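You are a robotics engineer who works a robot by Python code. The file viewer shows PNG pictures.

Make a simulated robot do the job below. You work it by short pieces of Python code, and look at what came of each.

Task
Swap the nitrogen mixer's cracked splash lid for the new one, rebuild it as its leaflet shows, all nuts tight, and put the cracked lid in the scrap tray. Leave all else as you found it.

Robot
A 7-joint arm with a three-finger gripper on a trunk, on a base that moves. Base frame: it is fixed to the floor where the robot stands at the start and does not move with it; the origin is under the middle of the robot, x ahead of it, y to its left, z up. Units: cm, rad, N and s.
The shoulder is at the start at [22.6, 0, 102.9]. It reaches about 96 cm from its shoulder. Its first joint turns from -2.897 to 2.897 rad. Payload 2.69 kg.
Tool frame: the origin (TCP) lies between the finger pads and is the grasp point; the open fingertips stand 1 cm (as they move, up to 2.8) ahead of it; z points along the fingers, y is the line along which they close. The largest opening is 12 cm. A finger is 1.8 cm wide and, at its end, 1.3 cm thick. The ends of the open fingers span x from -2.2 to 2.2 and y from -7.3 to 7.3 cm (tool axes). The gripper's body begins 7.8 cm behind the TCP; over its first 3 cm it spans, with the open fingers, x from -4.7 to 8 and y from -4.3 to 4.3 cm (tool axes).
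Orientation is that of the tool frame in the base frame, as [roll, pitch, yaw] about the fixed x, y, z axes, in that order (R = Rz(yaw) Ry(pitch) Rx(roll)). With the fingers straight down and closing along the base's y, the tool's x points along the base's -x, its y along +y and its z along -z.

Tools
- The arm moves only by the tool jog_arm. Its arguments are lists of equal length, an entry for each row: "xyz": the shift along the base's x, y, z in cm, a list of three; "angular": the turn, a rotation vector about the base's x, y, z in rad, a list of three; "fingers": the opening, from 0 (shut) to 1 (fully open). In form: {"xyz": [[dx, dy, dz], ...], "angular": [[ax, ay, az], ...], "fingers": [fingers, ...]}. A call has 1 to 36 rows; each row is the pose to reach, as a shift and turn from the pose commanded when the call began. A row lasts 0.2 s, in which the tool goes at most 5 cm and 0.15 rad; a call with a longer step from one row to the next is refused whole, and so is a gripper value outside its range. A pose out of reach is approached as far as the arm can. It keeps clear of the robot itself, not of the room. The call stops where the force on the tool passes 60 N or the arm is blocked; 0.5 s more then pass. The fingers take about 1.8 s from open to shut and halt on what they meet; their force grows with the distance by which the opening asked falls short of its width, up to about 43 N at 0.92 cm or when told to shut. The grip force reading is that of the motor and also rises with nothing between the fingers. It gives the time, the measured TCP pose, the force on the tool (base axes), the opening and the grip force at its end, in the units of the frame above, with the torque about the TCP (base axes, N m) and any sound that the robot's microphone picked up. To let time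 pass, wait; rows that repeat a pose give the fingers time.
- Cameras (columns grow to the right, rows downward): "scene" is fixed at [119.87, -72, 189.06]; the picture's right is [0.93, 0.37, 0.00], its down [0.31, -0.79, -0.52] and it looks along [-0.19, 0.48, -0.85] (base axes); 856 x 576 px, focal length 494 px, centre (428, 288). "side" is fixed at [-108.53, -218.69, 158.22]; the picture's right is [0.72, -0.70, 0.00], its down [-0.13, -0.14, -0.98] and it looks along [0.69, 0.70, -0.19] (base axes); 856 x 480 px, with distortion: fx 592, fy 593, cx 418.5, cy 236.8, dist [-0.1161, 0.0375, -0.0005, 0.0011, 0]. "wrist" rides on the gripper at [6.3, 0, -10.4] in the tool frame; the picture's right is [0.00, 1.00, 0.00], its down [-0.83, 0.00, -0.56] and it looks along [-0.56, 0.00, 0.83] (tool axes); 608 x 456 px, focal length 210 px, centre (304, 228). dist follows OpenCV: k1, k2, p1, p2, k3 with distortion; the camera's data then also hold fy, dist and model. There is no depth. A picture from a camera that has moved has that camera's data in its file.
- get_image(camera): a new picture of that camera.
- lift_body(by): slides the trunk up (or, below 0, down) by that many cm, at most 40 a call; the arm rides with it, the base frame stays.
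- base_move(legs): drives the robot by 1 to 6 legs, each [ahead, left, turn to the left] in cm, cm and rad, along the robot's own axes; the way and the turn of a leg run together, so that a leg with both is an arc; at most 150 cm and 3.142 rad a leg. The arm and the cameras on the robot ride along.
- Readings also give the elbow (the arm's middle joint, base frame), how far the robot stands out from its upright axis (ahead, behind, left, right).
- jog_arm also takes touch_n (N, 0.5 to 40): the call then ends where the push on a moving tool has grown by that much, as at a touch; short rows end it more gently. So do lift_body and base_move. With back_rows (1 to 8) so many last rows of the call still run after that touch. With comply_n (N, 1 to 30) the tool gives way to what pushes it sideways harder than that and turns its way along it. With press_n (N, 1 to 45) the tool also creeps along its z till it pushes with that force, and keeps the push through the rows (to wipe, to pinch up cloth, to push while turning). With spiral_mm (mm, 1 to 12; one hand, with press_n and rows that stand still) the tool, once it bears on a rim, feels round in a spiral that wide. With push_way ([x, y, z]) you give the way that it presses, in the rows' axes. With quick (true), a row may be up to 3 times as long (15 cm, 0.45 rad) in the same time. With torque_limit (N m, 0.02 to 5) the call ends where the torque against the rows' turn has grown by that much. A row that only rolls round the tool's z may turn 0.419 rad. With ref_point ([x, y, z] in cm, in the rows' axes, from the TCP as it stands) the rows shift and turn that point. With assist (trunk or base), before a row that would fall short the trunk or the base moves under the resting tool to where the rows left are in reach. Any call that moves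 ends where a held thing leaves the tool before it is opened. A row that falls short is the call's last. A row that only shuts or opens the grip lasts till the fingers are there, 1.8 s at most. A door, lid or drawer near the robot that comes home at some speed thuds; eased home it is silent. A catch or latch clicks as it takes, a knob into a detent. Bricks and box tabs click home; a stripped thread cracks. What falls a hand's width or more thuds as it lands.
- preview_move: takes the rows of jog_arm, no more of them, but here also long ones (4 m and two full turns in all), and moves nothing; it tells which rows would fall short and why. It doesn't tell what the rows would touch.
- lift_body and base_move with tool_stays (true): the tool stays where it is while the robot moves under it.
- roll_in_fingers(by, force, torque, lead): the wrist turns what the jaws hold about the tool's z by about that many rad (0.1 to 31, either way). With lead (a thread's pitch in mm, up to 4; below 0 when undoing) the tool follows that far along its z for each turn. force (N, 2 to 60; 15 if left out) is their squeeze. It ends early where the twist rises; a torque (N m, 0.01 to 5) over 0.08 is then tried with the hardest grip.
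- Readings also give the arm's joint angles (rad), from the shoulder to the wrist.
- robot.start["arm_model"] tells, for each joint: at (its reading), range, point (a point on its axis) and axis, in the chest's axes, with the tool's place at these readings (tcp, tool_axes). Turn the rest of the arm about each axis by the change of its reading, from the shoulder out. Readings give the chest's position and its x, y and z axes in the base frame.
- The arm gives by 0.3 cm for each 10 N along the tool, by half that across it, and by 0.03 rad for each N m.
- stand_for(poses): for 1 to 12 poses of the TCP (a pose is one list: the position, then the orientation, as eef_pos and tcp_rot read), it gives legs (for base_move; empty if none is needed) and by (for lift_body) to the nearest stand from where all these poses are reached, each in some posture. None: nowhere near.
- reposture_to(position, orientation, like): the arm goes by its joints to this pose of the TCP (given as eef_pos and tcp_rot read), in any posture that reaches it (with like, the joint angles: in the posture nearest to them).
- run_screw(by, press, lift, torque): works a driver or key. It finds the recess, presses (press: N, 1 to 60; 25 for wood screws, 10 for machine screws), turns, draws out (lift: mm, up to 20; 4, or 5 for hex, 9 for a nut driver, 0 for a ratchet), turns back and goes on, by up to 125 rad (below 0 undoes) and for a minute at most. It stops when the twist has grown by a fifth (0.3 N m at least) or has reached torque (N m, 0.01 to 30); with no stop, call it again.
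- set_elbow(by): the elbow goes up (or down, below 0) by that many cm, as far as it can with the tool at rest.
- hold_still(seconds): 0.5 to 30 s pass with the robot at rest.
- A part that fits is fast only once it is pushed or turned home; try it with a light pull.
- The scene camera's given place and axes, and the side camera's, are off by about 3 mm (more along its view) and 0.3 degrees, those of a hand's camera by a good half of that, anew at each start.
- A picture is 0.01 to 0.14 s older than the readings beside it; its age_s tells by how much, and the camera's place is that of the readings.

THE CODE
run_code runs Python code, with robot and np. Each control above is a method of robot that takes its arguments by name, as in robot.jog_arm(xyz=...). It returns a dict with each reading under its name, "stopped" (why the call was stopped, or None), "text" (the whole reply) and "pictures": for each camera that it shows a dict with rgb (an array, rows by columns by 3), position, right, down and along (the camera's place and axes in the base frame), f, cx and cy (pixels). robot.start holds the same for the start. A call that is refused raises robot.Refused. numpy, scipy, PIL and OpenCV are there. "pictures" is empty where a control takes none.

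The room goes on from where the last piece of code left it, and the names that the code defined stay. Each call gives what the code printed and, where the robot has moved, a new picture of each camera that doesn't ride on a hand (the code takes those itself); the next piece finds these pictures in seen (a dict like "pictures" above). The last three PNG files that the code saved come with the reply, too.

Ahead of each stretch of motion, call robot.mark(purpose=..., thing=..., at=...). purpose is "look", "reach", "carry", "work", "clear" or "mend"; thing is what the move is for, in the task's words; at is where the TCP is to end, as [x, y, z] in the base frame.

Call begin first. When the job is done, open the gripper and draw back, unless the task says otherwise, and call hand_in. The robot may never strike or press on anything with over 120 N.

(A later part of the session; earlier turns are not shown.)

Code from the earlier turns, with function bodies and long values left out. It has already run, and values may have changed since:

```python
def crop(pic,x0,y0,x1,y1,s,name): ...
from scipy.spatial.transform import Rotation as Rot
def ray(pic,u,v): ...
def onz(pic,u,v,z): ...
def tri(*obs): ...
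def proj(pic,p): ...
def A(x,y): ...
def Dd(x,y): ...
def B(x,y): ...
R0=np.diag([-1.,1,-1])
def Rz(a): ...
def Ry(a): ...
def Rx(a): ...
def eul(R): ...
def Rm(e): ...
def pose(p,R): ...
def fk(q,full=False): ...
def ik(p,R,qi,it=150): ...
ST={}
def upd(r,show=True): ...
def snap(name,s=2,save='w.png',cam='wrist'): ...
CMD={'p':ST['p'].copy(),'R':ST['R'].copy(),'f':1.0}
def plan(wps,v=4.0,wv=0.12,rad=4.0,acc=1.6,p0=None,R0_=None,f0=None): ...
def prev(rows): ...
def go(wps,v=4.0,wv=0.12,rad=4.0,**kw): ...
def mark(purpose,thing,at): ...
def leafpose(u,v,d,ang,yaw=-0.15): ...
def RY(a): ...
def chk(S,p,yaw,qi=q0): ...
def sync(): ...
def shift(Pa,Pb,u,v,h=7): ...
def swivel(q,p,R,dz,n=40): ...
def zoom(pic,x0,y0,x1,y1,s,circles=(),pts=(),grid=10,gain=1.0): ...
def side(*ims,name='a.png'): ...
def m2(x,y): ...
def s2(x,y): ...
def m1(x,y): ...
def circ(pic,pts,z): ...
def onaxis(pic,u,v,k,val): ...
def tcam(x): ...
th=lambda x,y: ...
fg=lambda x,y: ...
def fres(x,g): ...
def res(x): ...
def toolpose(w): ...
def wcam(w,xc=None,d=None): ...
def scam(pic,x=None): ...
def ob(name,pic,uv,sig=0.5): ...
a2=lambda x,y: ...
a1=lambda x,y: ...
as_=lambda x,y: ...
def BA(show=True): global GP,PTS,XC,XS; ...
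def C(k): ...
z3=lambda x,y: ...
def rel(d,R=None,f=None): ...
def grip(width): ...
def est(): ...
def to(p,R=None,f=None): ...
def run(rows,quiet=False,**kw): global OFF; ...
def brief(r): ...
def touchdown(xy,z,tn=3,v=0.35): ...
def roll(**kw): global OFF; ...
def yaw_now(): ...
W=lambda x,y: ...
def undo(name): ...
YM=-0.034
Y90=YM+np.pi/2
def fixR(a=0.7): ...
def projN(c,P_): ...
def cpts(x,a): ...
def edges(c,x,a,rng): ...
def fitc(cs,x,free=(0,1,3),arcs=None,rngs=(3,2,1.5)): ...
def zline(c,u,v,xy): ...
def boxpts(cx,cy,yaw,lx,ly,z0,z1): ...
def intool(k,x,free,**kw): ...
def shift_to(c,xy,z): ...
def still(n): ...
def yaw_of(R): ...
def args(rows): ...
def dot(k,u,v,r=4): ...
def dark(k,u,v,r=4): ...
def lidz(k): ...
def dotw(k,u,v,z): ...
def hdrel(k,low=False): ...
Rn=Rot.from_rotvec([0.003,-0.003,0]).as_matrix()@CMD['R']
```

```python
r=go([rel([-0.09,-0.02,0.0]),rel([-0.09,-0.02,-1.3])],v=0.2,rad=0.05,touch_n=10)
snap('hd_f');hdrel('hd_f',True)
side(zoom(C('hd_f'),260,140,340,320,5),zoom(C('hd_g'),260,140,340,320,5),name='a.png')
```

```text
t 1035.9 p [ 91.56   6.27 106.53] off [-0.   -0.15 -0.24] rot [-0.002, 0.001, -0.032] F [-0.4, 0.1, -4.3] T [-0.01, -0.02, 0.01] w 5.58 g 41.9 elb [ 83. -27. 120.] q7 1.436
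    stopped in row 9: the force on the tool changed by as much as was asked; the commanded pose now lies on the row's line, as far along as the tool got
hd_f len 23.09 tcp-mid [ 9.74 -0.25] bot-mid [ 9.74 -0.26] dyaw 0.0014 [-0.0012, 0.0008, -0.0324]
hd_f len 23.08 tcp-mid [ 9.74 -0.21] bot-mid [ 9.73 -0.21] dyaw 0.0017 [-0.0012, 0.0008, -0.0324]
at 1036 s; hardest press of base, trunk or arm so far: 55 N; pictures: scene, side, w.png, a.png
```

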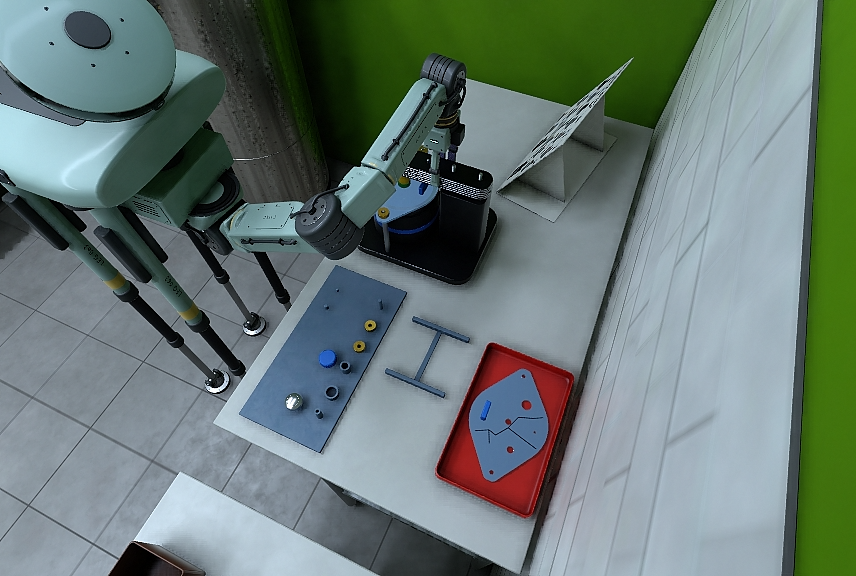

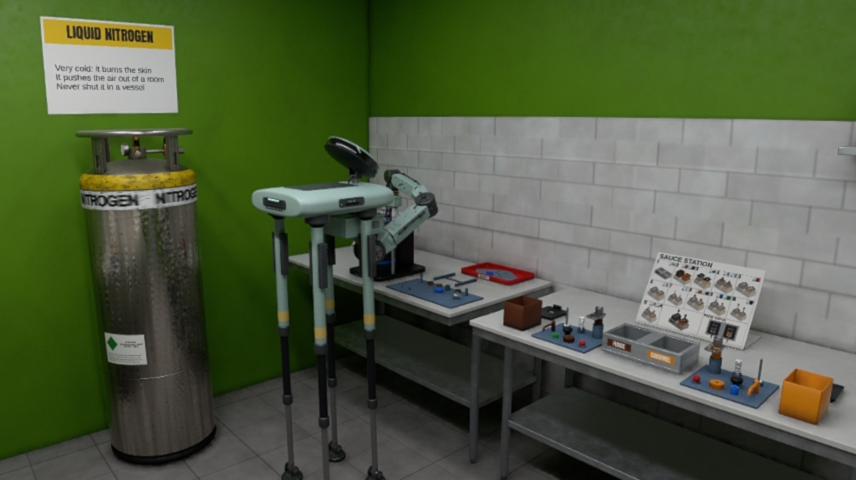

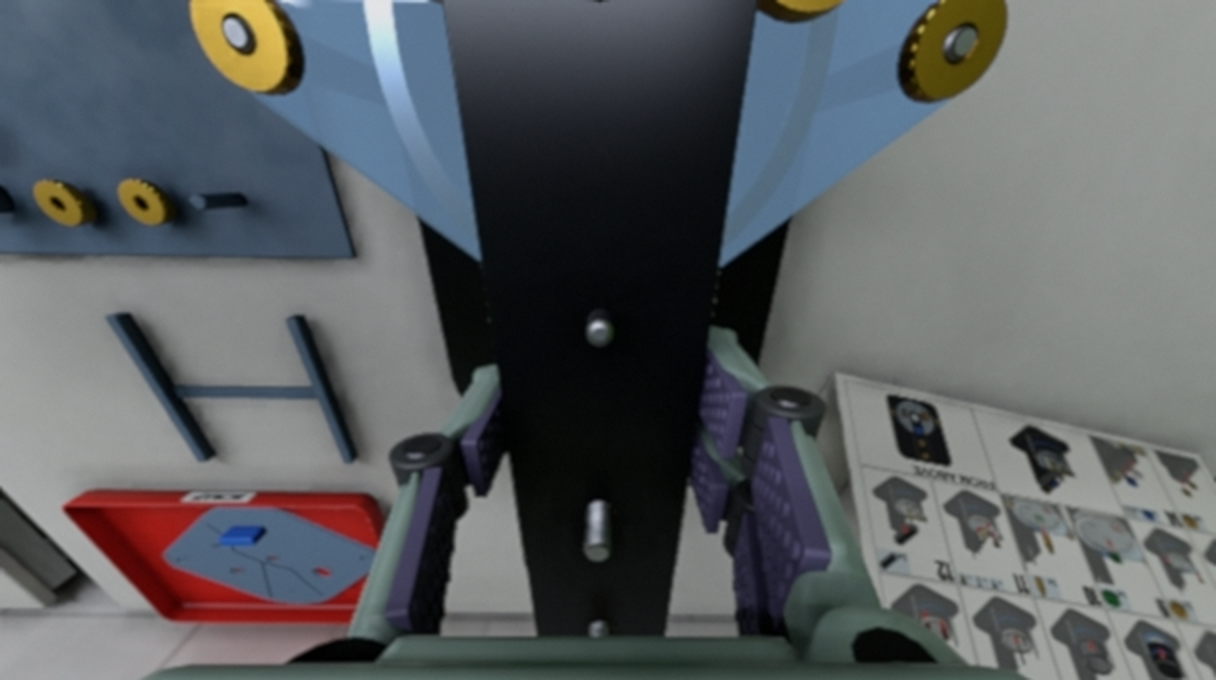

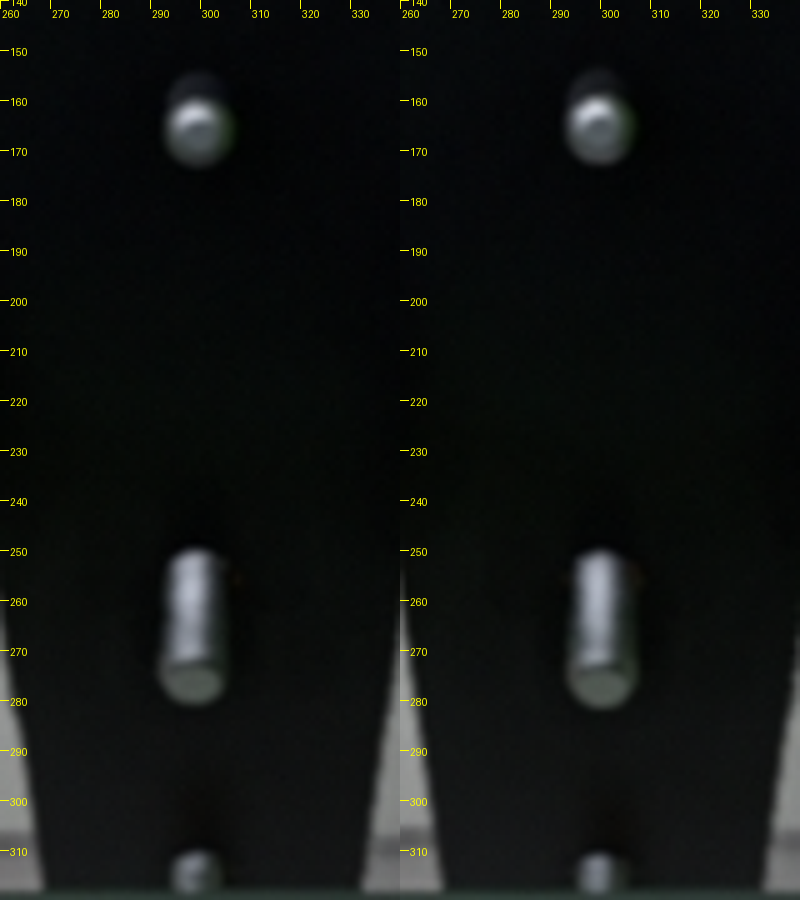

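```python
mark('clear','mixer head',[91.5,6.2,111.5])
grip(6.8)
mark('reach','head nut',[86.3,-26.5,83.85])
WP=[rel([0,0,5.2]),to([91,-6,111.3],RY(YM)),to([87,-22,101],RY(1.1),4.2/12),to([86.33,-26.5,93],RY(Y90),3.8/12),to([86.33,-26.5,86.6])]
rows=plan(WP,rad=3);prev(rows);run(rows)
snap('nA_b');c=C('nA_b')
x,e=fitc(c,(86.33,-26.5,81.9,1.38),(0,1,3),arcs=[(-10,190)]);print(x,e)
x2,e=fitc(c,(x[0],x[1],81.9,0.45),(0,1,3));print(x2,e)
SC=scam(robot.get_image(camera='scene')['pictures']['scene'])
side(zoom(c,260,140,345,225,9,circles=[x,x2]),zoom(SC,360,130,510,240,6),name='a.png')
```

```text
t 1036.7 p [ 91.55   6.27 106.54] off [ 0.04 -0.15 -0.24] rot [-0.002, 0.001, -0.032] F [0.0, 0.2, -0.2] T [0.01, -0.02, -0.02] w 6.78 g 0.0 elb [ 83. -27. 120.] q7 1.436
    mean force: [-0.15, 0.09, -1.13]
22 every row is in reach
t 1041.7 p [ 86.26 -26.42  86.5 ] off [-0.01 -0.09 -0.31] rot [0.01, -0.004, 1.54] F [0.5, -0.6, 0.0] T [-0.01, -0.02, 0.02] w 3.77 g 0.1 elb [ 66. -56. 106.] q7 -0.466
[ 86.16 -26.35  81.9    1.4 ] 0.21
[ 86.17 -26.4   81.9    0.41] 0.22
at 1042 s; hardest press of base, trunk or arm so far: 55 N; pictures: scene, side, w.png, a.png
```

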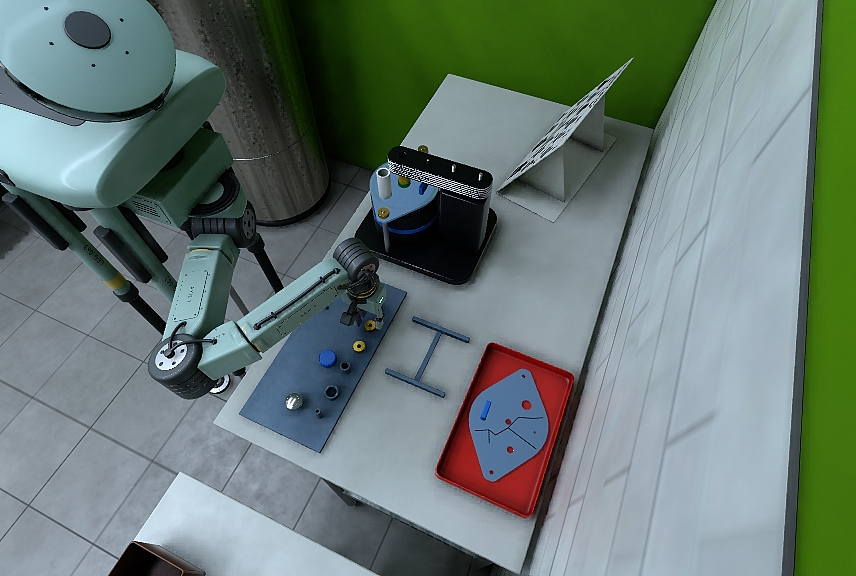

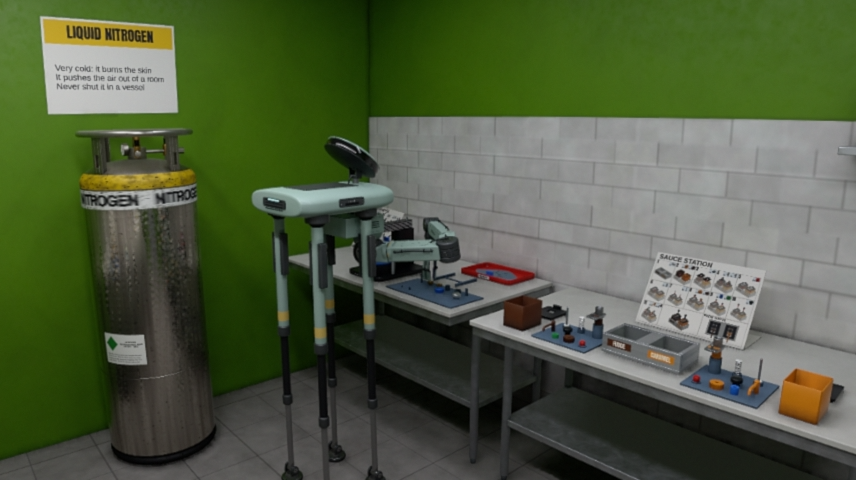

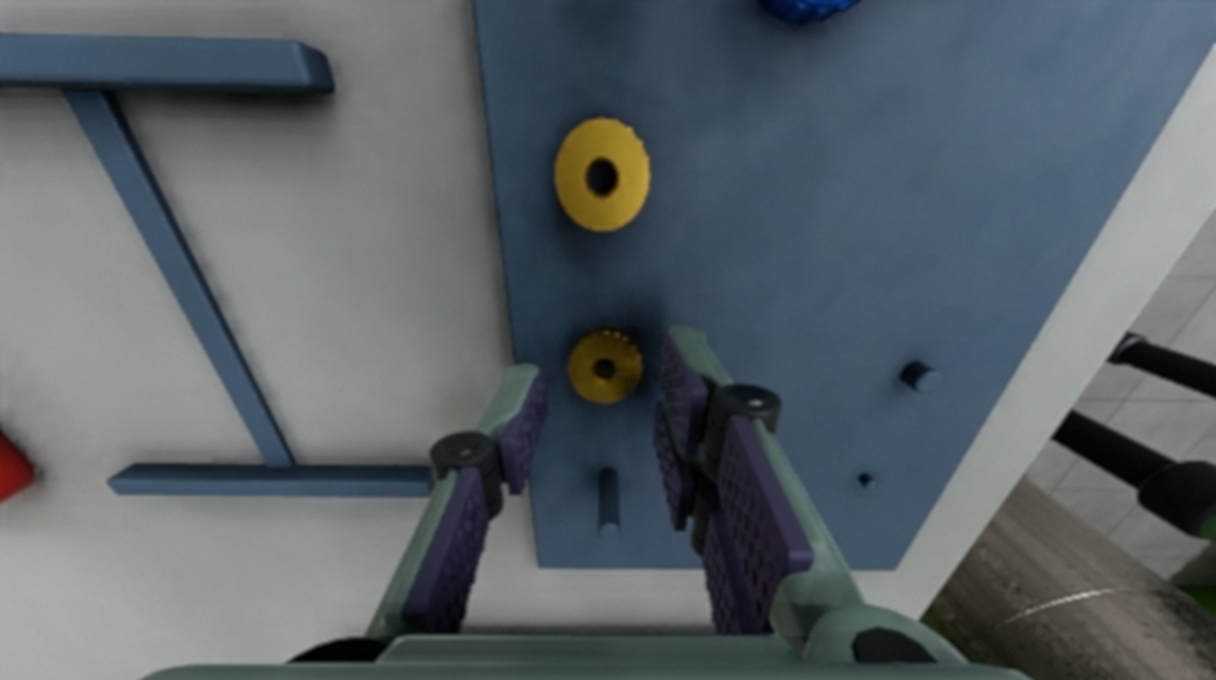

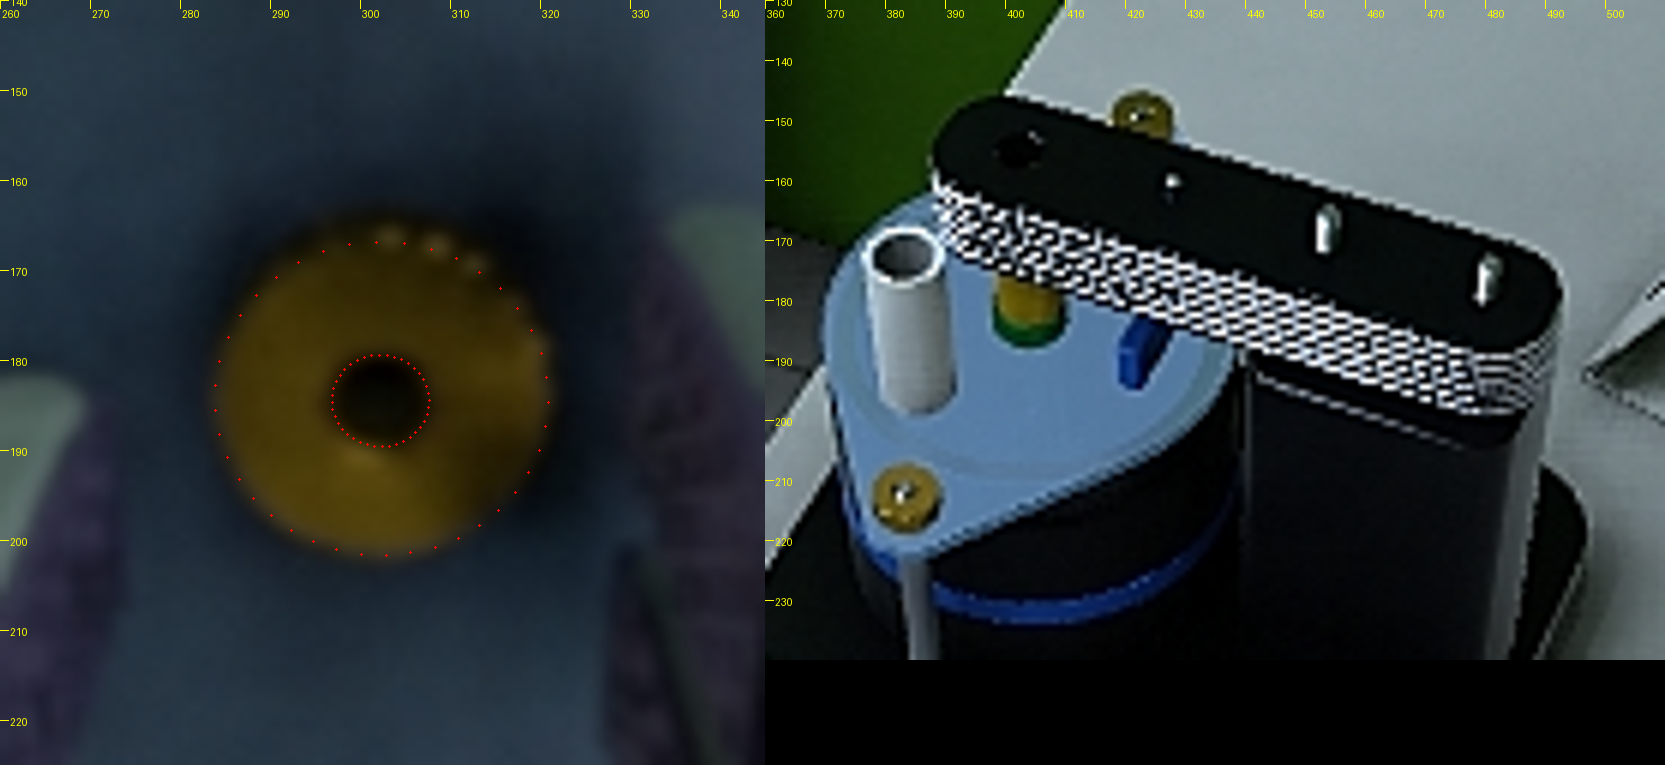

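```python
fixR(0.7)
go([(shift_to(c,(86.17,-26.5),83.9),None,None)],v=1.0,touch_n=5)
grip(1.85)
snap('nA_g')
print(intool('nA_g',(0,0,-2.0,1.38),(0,1),arcs=[(45,135)]))
mark('carry','head nut',[101.17,5.8,110.3])
WP=[rel([0,0,8]),to([93,-14,109],RY(Y90)),to([100.5,-2,113]),to([101.17,5.75,112.4])]
rows=plan(WP,rad=5);prev(rows);run(rows)
snap('nB_c');c=C('nB_c')
for k in('nB_a','nB_0','nB_3','nA_a','nA_0','nA_3','nA_up'): print(k,C(k)['tcp'],round(yaw_of(C(k)['R']),2))
A1,e=fitc(c,(94.65,6.08,108.25,0.32),(0,1));print(A1,e)
print(intool('nB_c',(0,0,-2.0,1.38),(0,1),arcs=[(45,135)]),intool('nB_c',(0,0,-3.2,1.38),(0,1),arcs=[(225,315)]))
side(zoom(c,260,120,480,240,7,circles=[A1,(101.1,5.87,108.25,0.32),(88.35,6.3,107.9,0.32)]),name='a.png')
```

```text
t 1043.3 p [ 86.26 -26.59  83.85] off [ 0.01 -0.12 -0.34] rot [0.01, -0.004, 1.54] F [-0.3, -1.0, 0.1] T [-0.03, -0.01, -0.02] w 3.77 g 0.1 elb [ 66. -57. 104.] q7 -0.466
t 1044.6 p [ 86.26 -26.57  83.84] off [ 0.03 -0.12 -0.36] rot [0.01, -0.004, 1.54] F [0.0, -0.7, 0.1] T [-0.01, -0.02, 0.0] w 2.56 g 25.9 elb [ 66. -57. 104.] q7 -0.466
    mean force: [0.07, 0.24, -0.16]
(array([-0.02,  0.18, -2.  ,  1.38]), 0.03)
16 every row is in reach
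t 1048.2 p [101.09   5.77 112.61] off [-0.02 -0.11 -0.21] rot [-0.002, -0.004, 1.542] F [-0.3, 0.3, -0.3] T [-0.06, 0.03, 0.0] w 2.56 g 25.4 elb [ 82. -21. 121.] q7 -0.494
nB_a [101.27   5.82 111.69] -0.04
nB_0 [101.28   5.93 109.75] -0.03
nB_3 [101.27   5.93 110.75] -2.65
nA_a [ 94.8    6.18 112.04] -0.03
nA_0 [ 94.74   6.09 109.72] -0.03
nA_3 [ 94.57   6.14 110.58] -2.31
nA_up [ 94.67   6.02 112.3 ] -2.31
[ 94.69   6.2  108.25   0.32] 0.23
(array([-0.07,  0.1 , -2.  ,  1.38]), 0.02) (array([-0.06,  0.15, -3.2 ,  1.38]), 0.18)
at 1048 s; hardest press of base, trunk or arm so far: 55 N; pictures: scene, side, w.png, a.png
```

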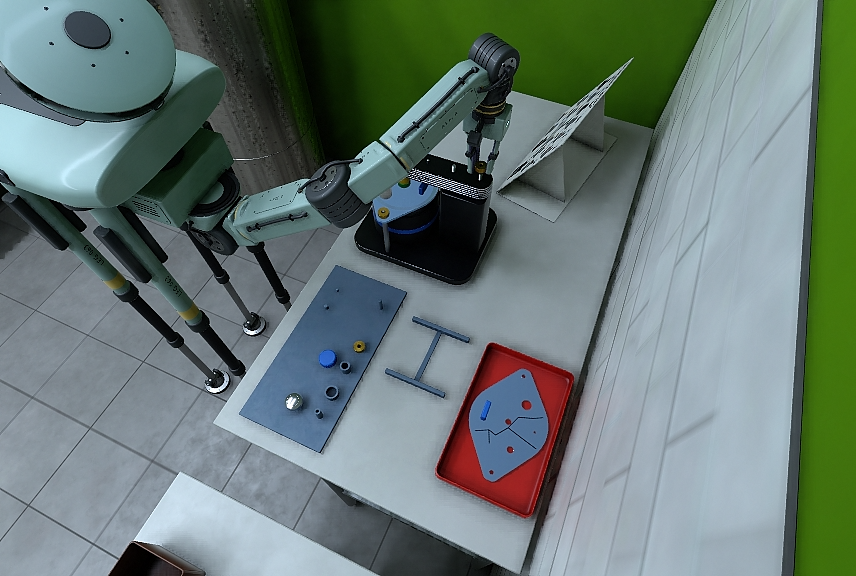

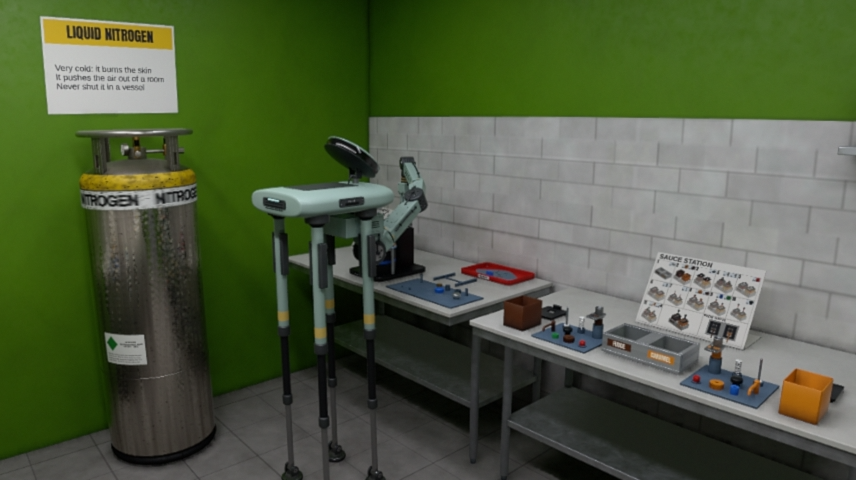

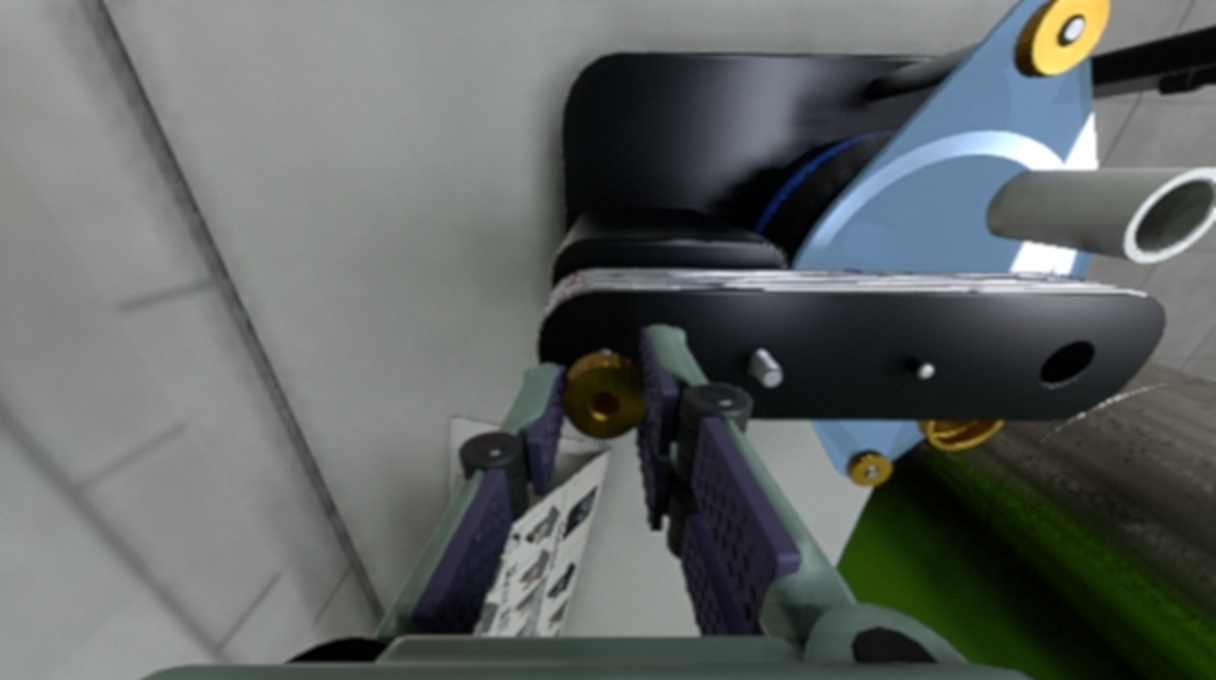

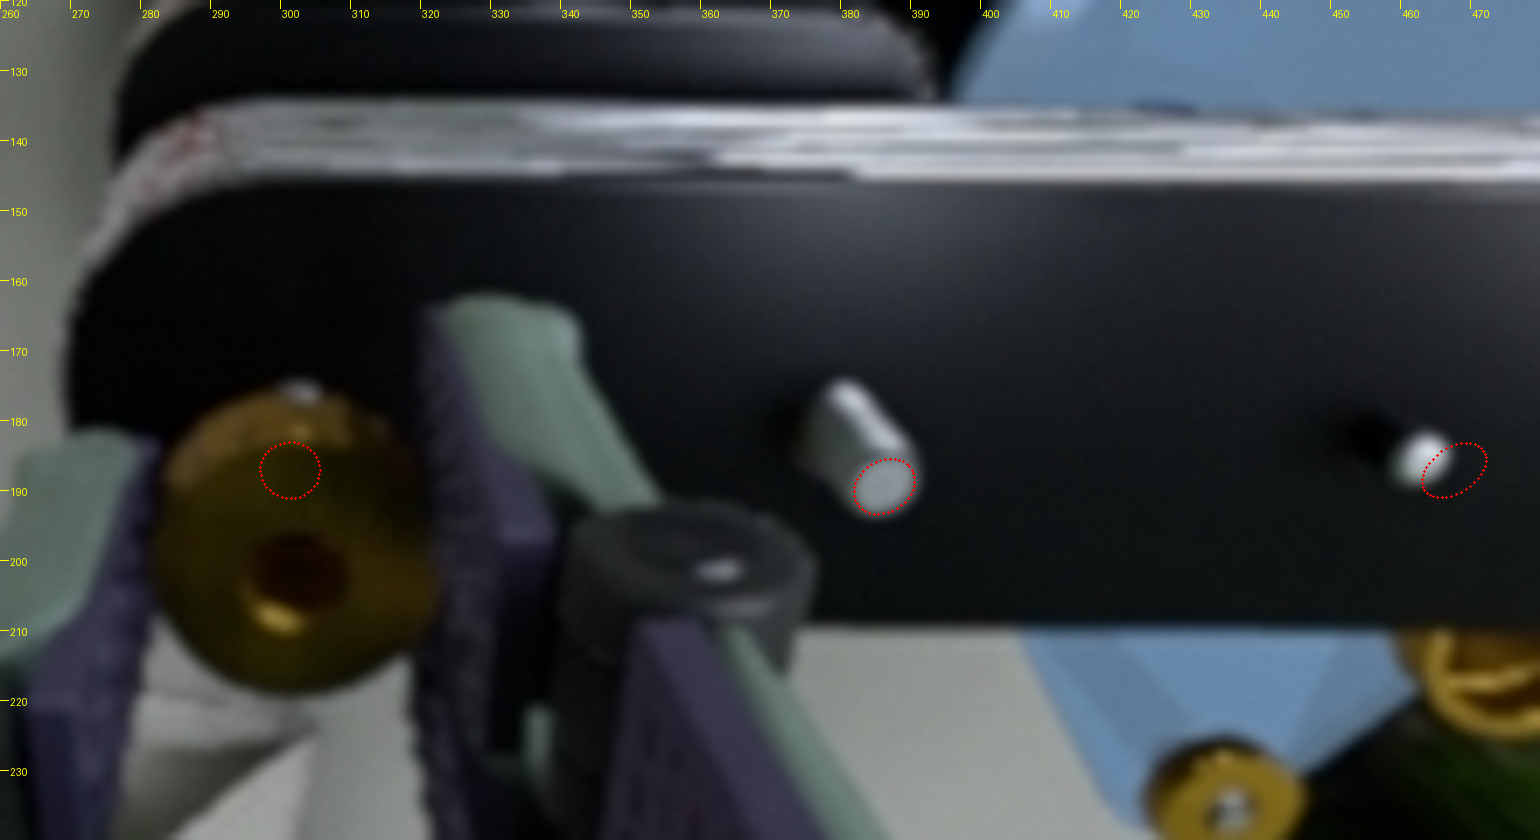

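```python
r=go([rel([0.12,0.15,-0.3]),rel([0.12,0.15,-2.8])],v=0.25,rad=0.1,touch_n=4)
snap('nB_d');c=C('nB_d');print(fitc(c,A1,(0,1)),c['tcp'])
mark('work','head nut',[101.17,5.9,109.8])
if ST['pm'][2]>110.9:
    r=run(still(3),press_n=6,spiral_mm=2)
snap('nB_e');c=C('nB_e');print(fitc(c,A1,(0,1)),c['tcp'])
side(zoom(c,265,150,340,235,8),name='a.png')
```

```text
t 1051.3 p [101.24   5.89 110.32] off [-0.02 -0.11 -0.21] rot [-0.001, -0.005, 1.54] F [0.1, 0.0, 0.0] T [0.06, -0.02, 0.02] w 2.56 g 25.5 elb [ 83. -22. 120.] q7 -0.461
    stopped in row 13: the force on the tool changed by as much as was asked; the commanded pose now lies on the row's line, as far along as the tool got
(array([ 94.67,   6.2 , 108.25,   0.32]), 0.22) [101.24   5.89 110.32]
(array([ 94.67,   6.2 , 108.25,   0.32]), 0.23) [101.24   5.89 110.32]
at 1051 s; hardest press of base, trunk or arm so far: 55 N; pictures: scene, side, w.png, a.png
```

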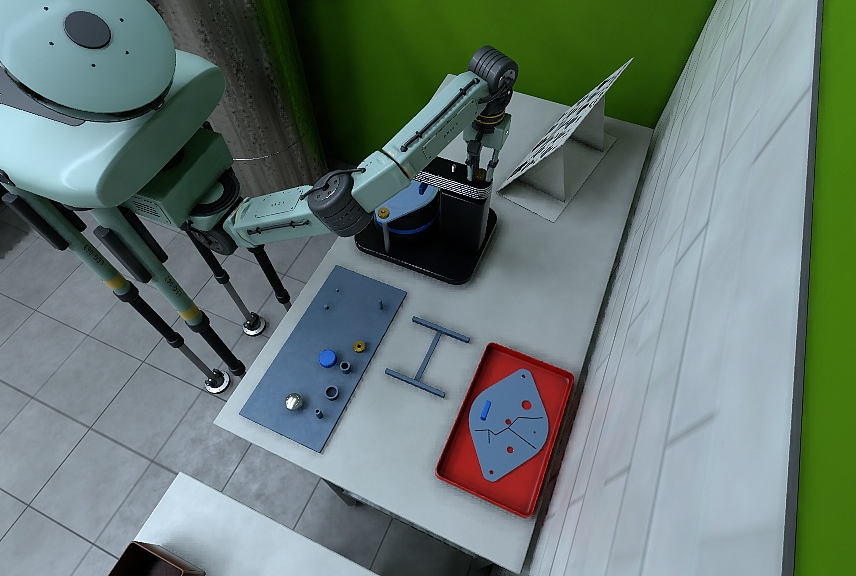

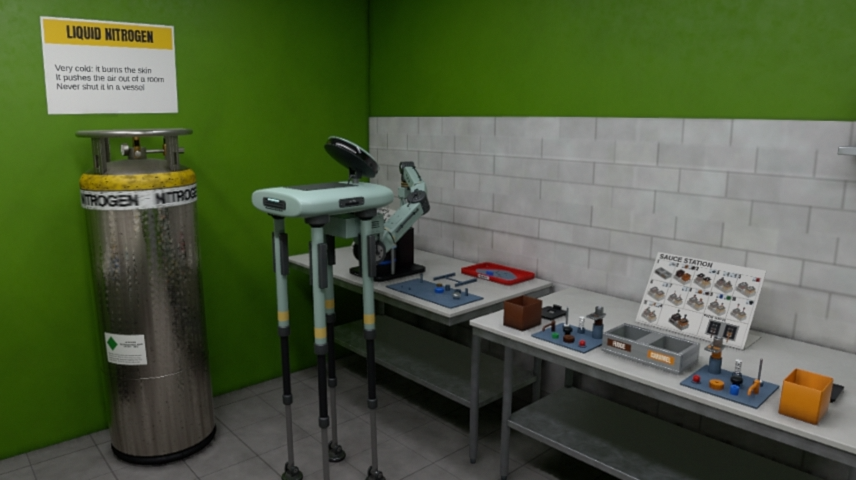

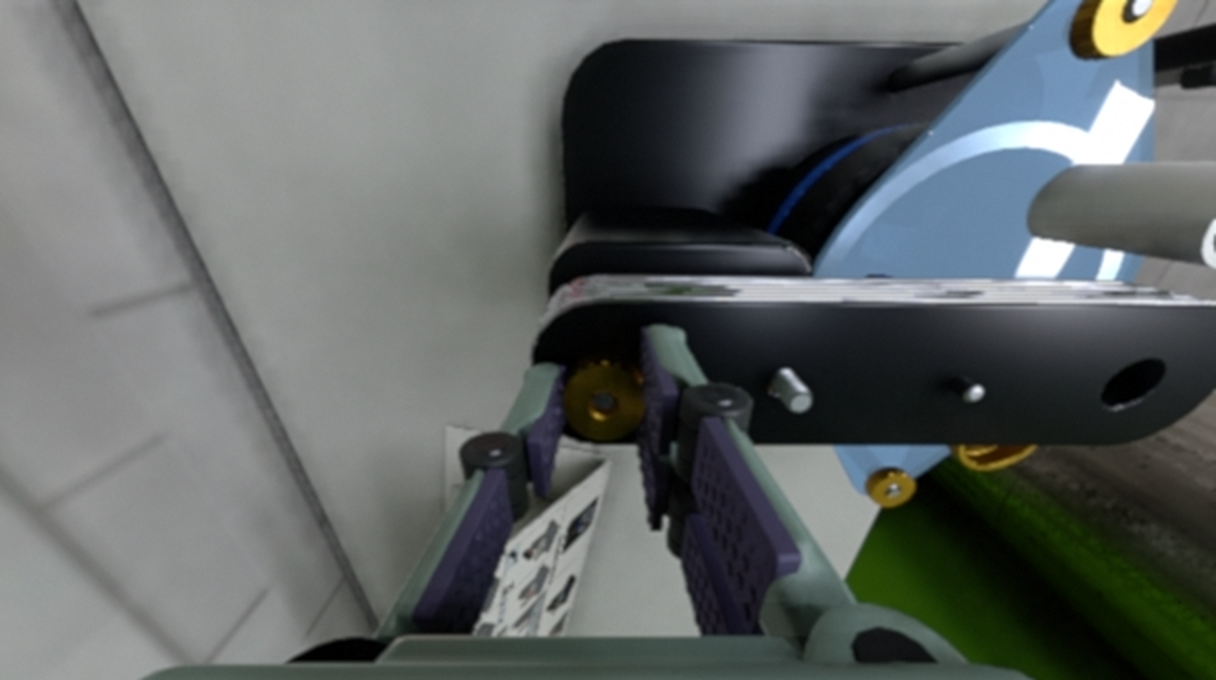

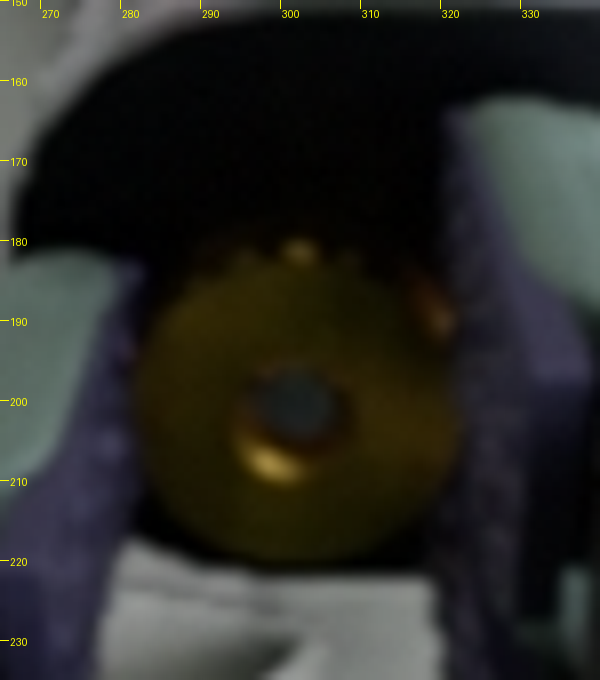

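```python
r=roll(by=31,force=20,lead=1.0,torque=0.6)
snap('nB_f');c=C('nB_f')
side(zoom(c,255,150,350,245,8),zoom(C('nB_0'),255,150,350,245,8),name='a.png')
```

```text
t 1120.0 p [101.2    5.81 109.96] off [-0.02 -0.11 -0.21] rot [-0.0, 0.002, -1.61] F [0.6, 0.1, -0.4] T [-0.04, -0.04, 0.0] w 3.85 g 0.0 elb [ 85. -22. 117.] q7 2.728
    mean force: [-0.26, -0.29, -0.18]
    fingers rolled: 21.991
    strokes: 8
at 1120 s; hardest press of base, trunk or arm so far: 55 N; pictures: scene, side, w.png, a.png
```

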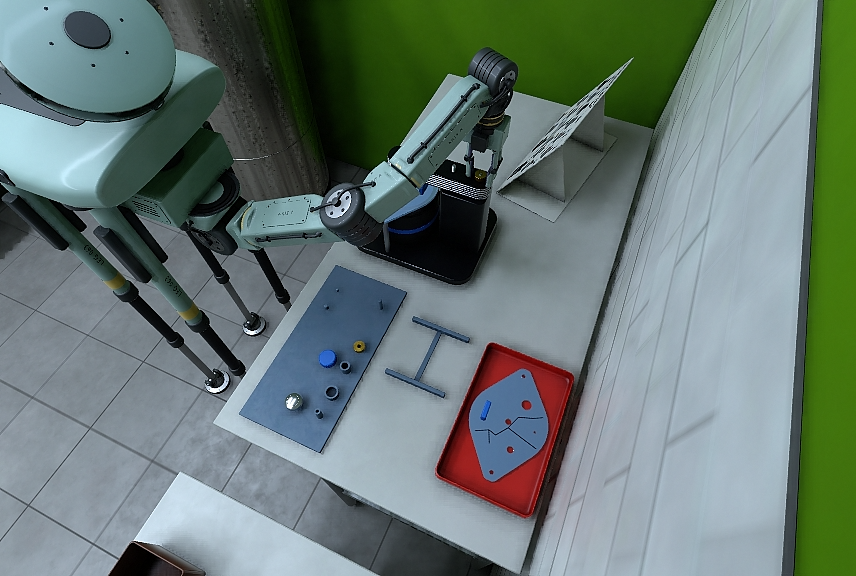

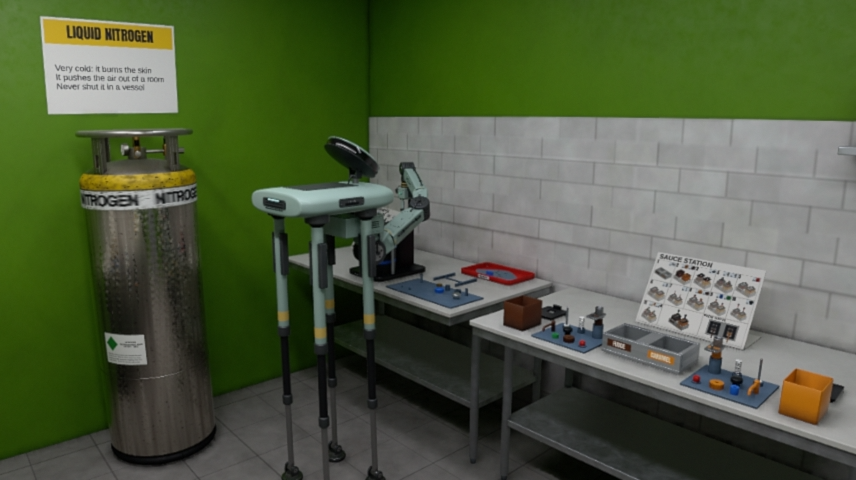

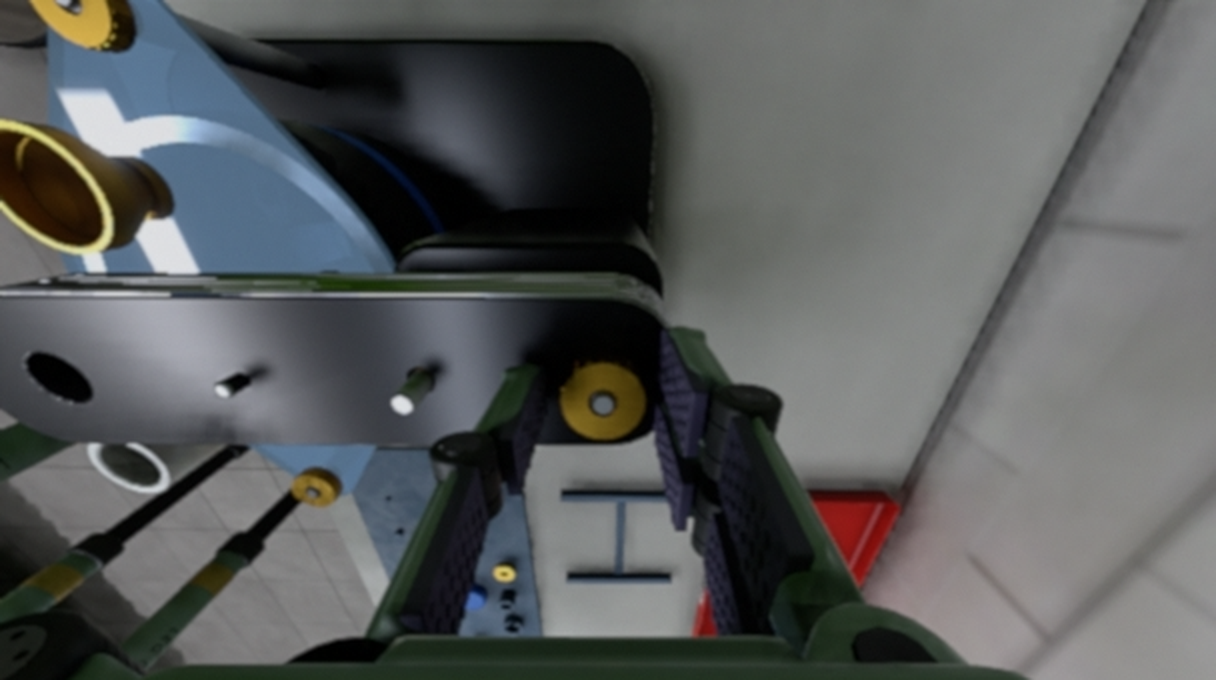

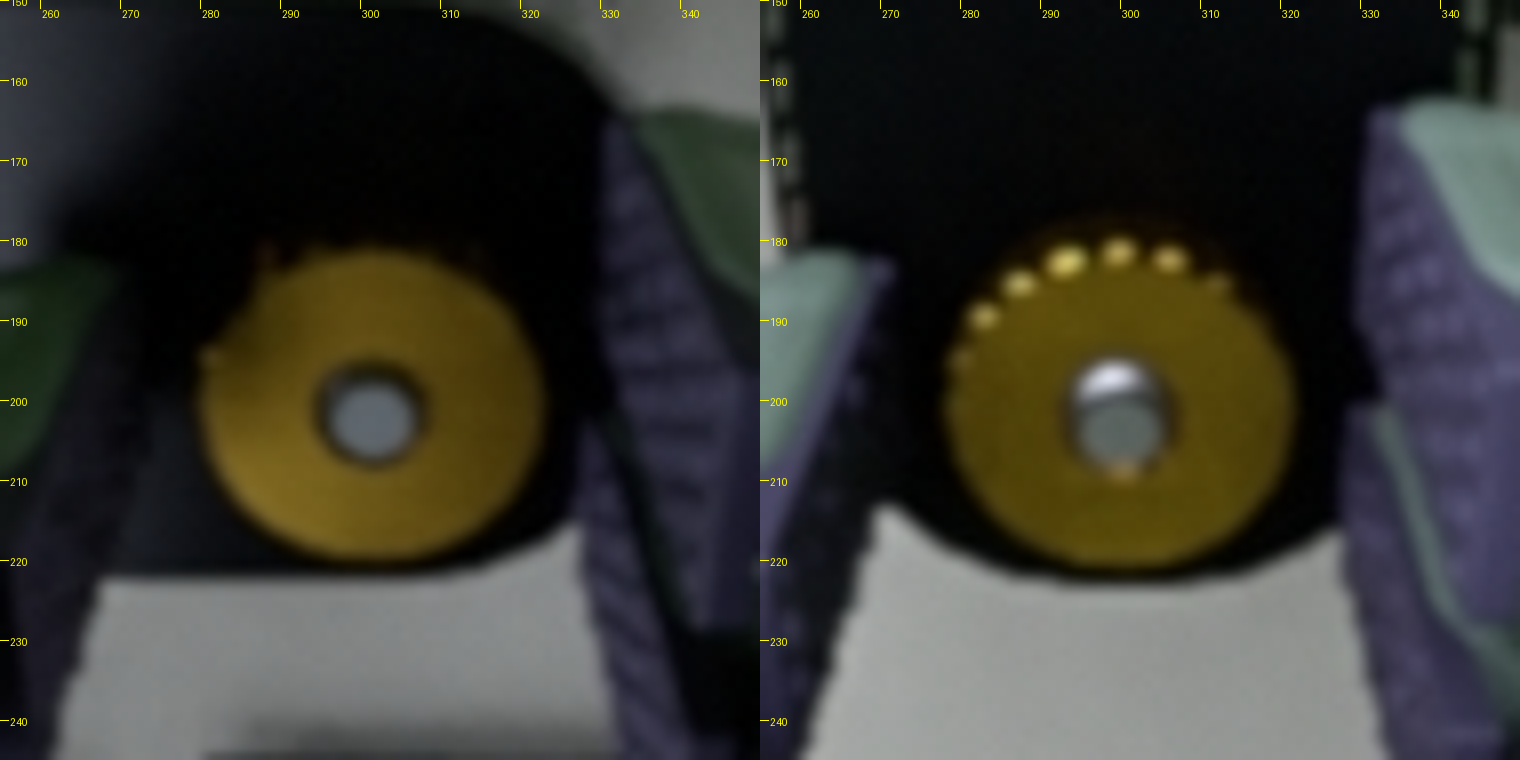

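```python
r=roll(by=15,force=20,lead=1.25,torque=0.6)
snap('nB_i');c=C('nB_i')
side(zoom(c,255,150,350,245,8),zoom(C('nB_0'),255,150,350,245,8),name='a.png')
```

```text
t 1161.5 p [101.16   5.77 109.86] off [-0.02 -0.11 -0.21] rot [-0.016, 0.004, 2.1] F [-0.2, -0.3, -0.1] T [0.0, 0.0, -0.01] w 3.85 g 0.0 elb [ 84. -22. 117.] q7 -0.979
    mean force: [0.08, 0.02, -0.07]
    fingers rolled: 4.102
    strokes: 5
    stopped: the twist at the wrist rose to the torque asked for
at 1162 s; hardest press of base, trunk or arm so far: 55 N; pictures: scene, side, w.png, a.png
```

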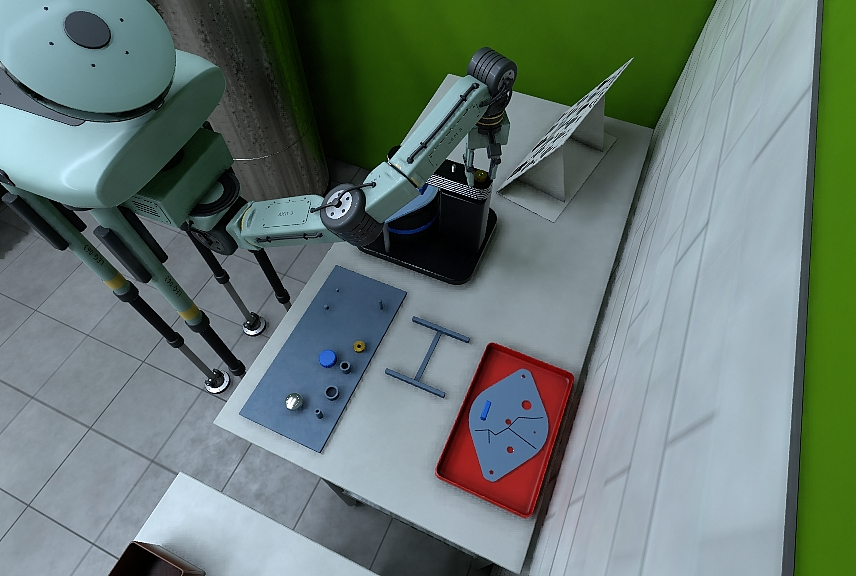

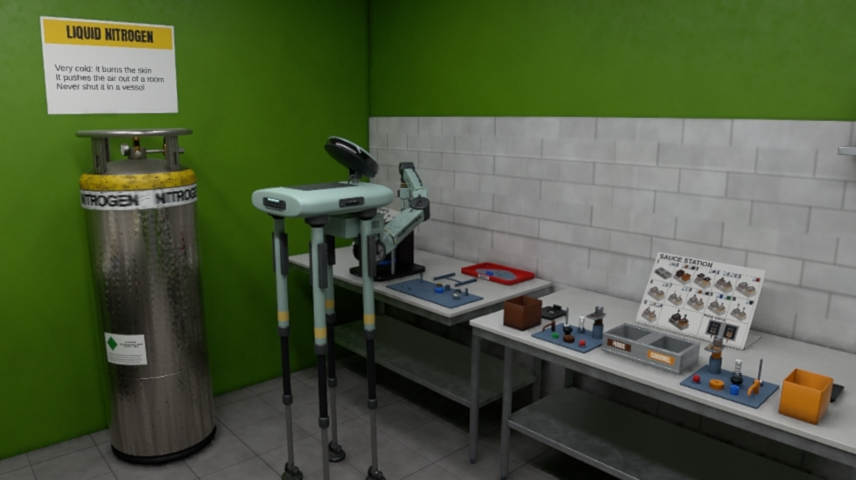

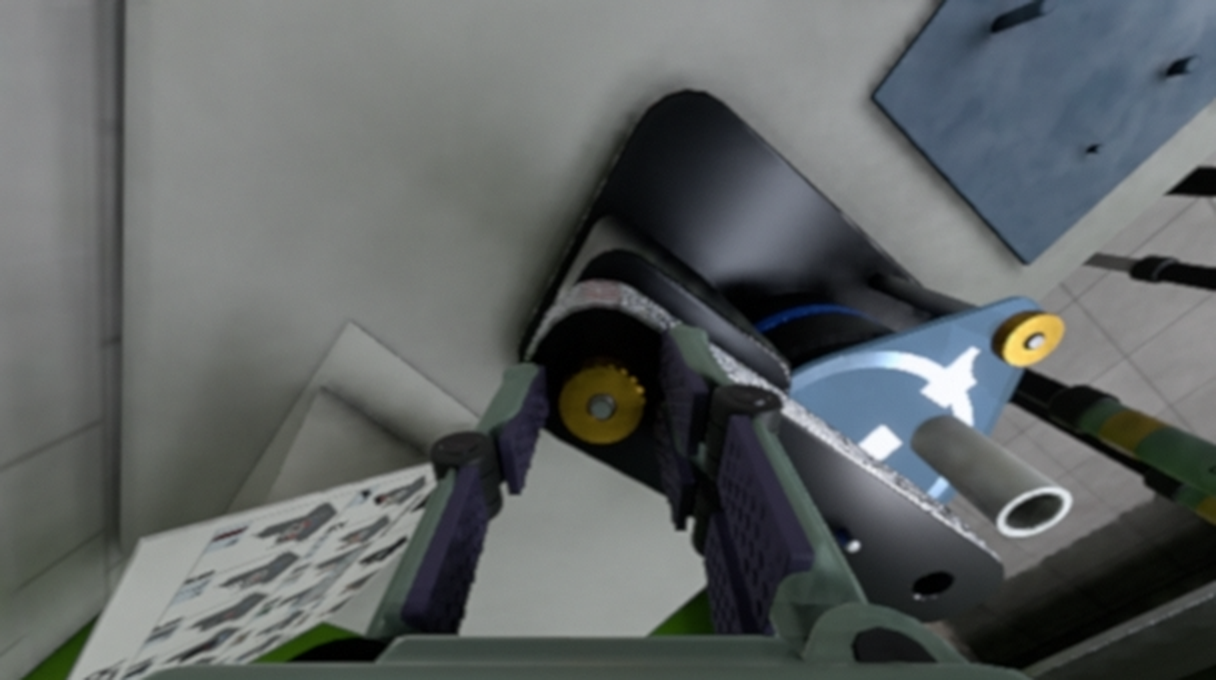

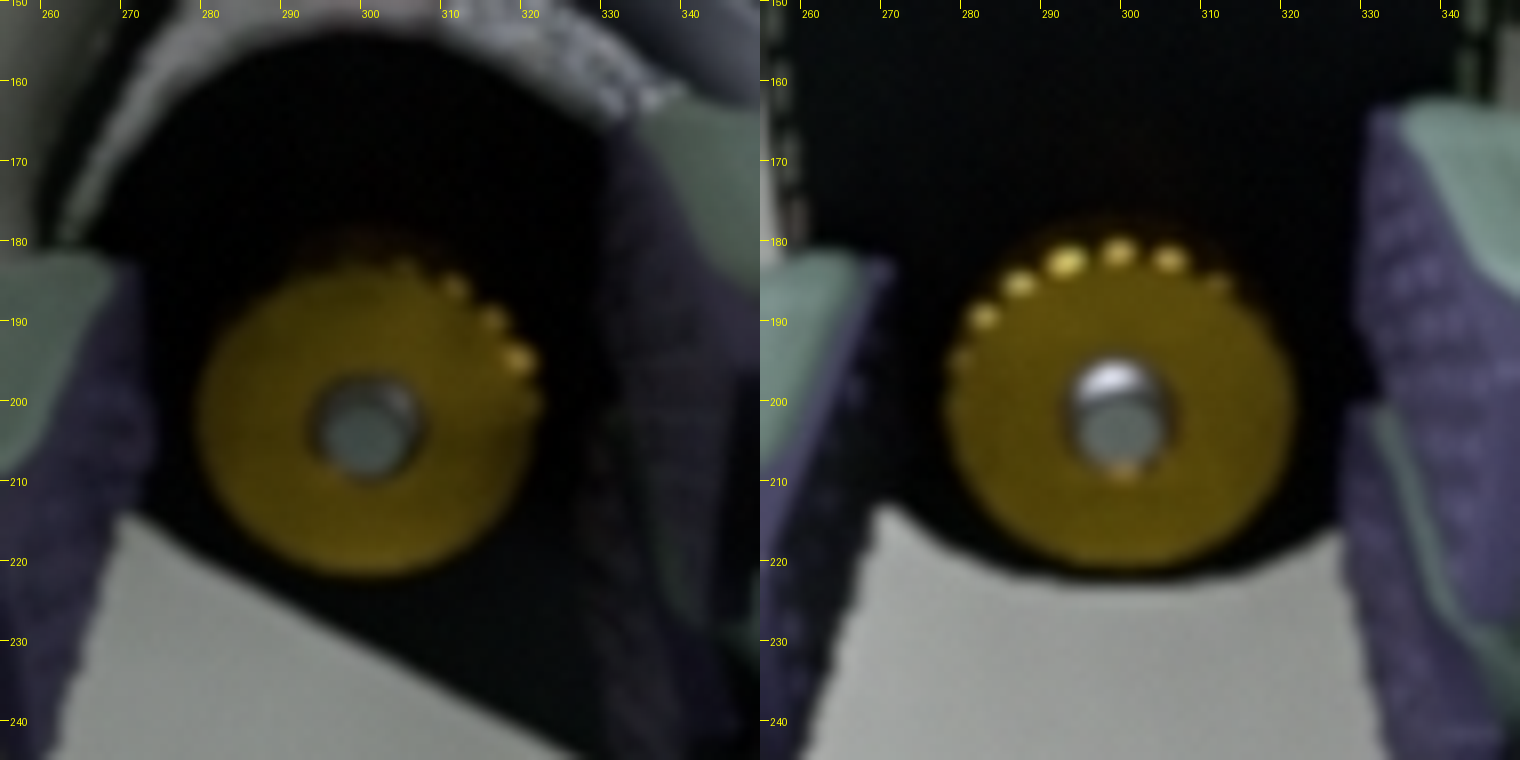

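```python
mark('clear','head nut',[101.15,5.8,113])
mark('reach','head nut',[86.25,-32.55,83.9])
WP=[rel([0,0,3.2]),to([99.5,-4,112.8],RY(1.95)),to([89,-27,100],RY(Y90)),to([86.25,-32.5,92]),to([86.25,-32.5,86.6])]
rows=plan(WP,rad=2.5);prev(rows);run(rows)
snap('nB_b');c=C('nB_b')
x,e=fitc(c,(86.2,-32.4,81.9,1.38),(0,1,3),arcs=[(-10,190)]);print(x,e)
x2,e=fitc(c,(x[0],x[1],81.9,0.45),(0,1,3));print(x2,e)
side(zoom(c,260,140,345,225,9,circles=[x,x2]),name='a.png')
```

```text
17 every row is in reach
t 1165.3 p [ 86.31 -32.49  86.7 ] off [ 0.02 -0.1  -0.14] rot [0.004, -0.0, 1.542] F [0.6, 0.2, -0.2] T [-0.01, 0.02, 0.02] w 3.85 g 0.0 elb [ 61. -58. 107.] q7 -0.653
[ 86.04 -32.39  81.9    1.39] 0.15
[ 86.03 -32.44  81.9    0.41] 0.21
at 1165 s; hardest press of base, trunk or arm so far: 55 N; pictures: scene, side, w.png, a.png
```

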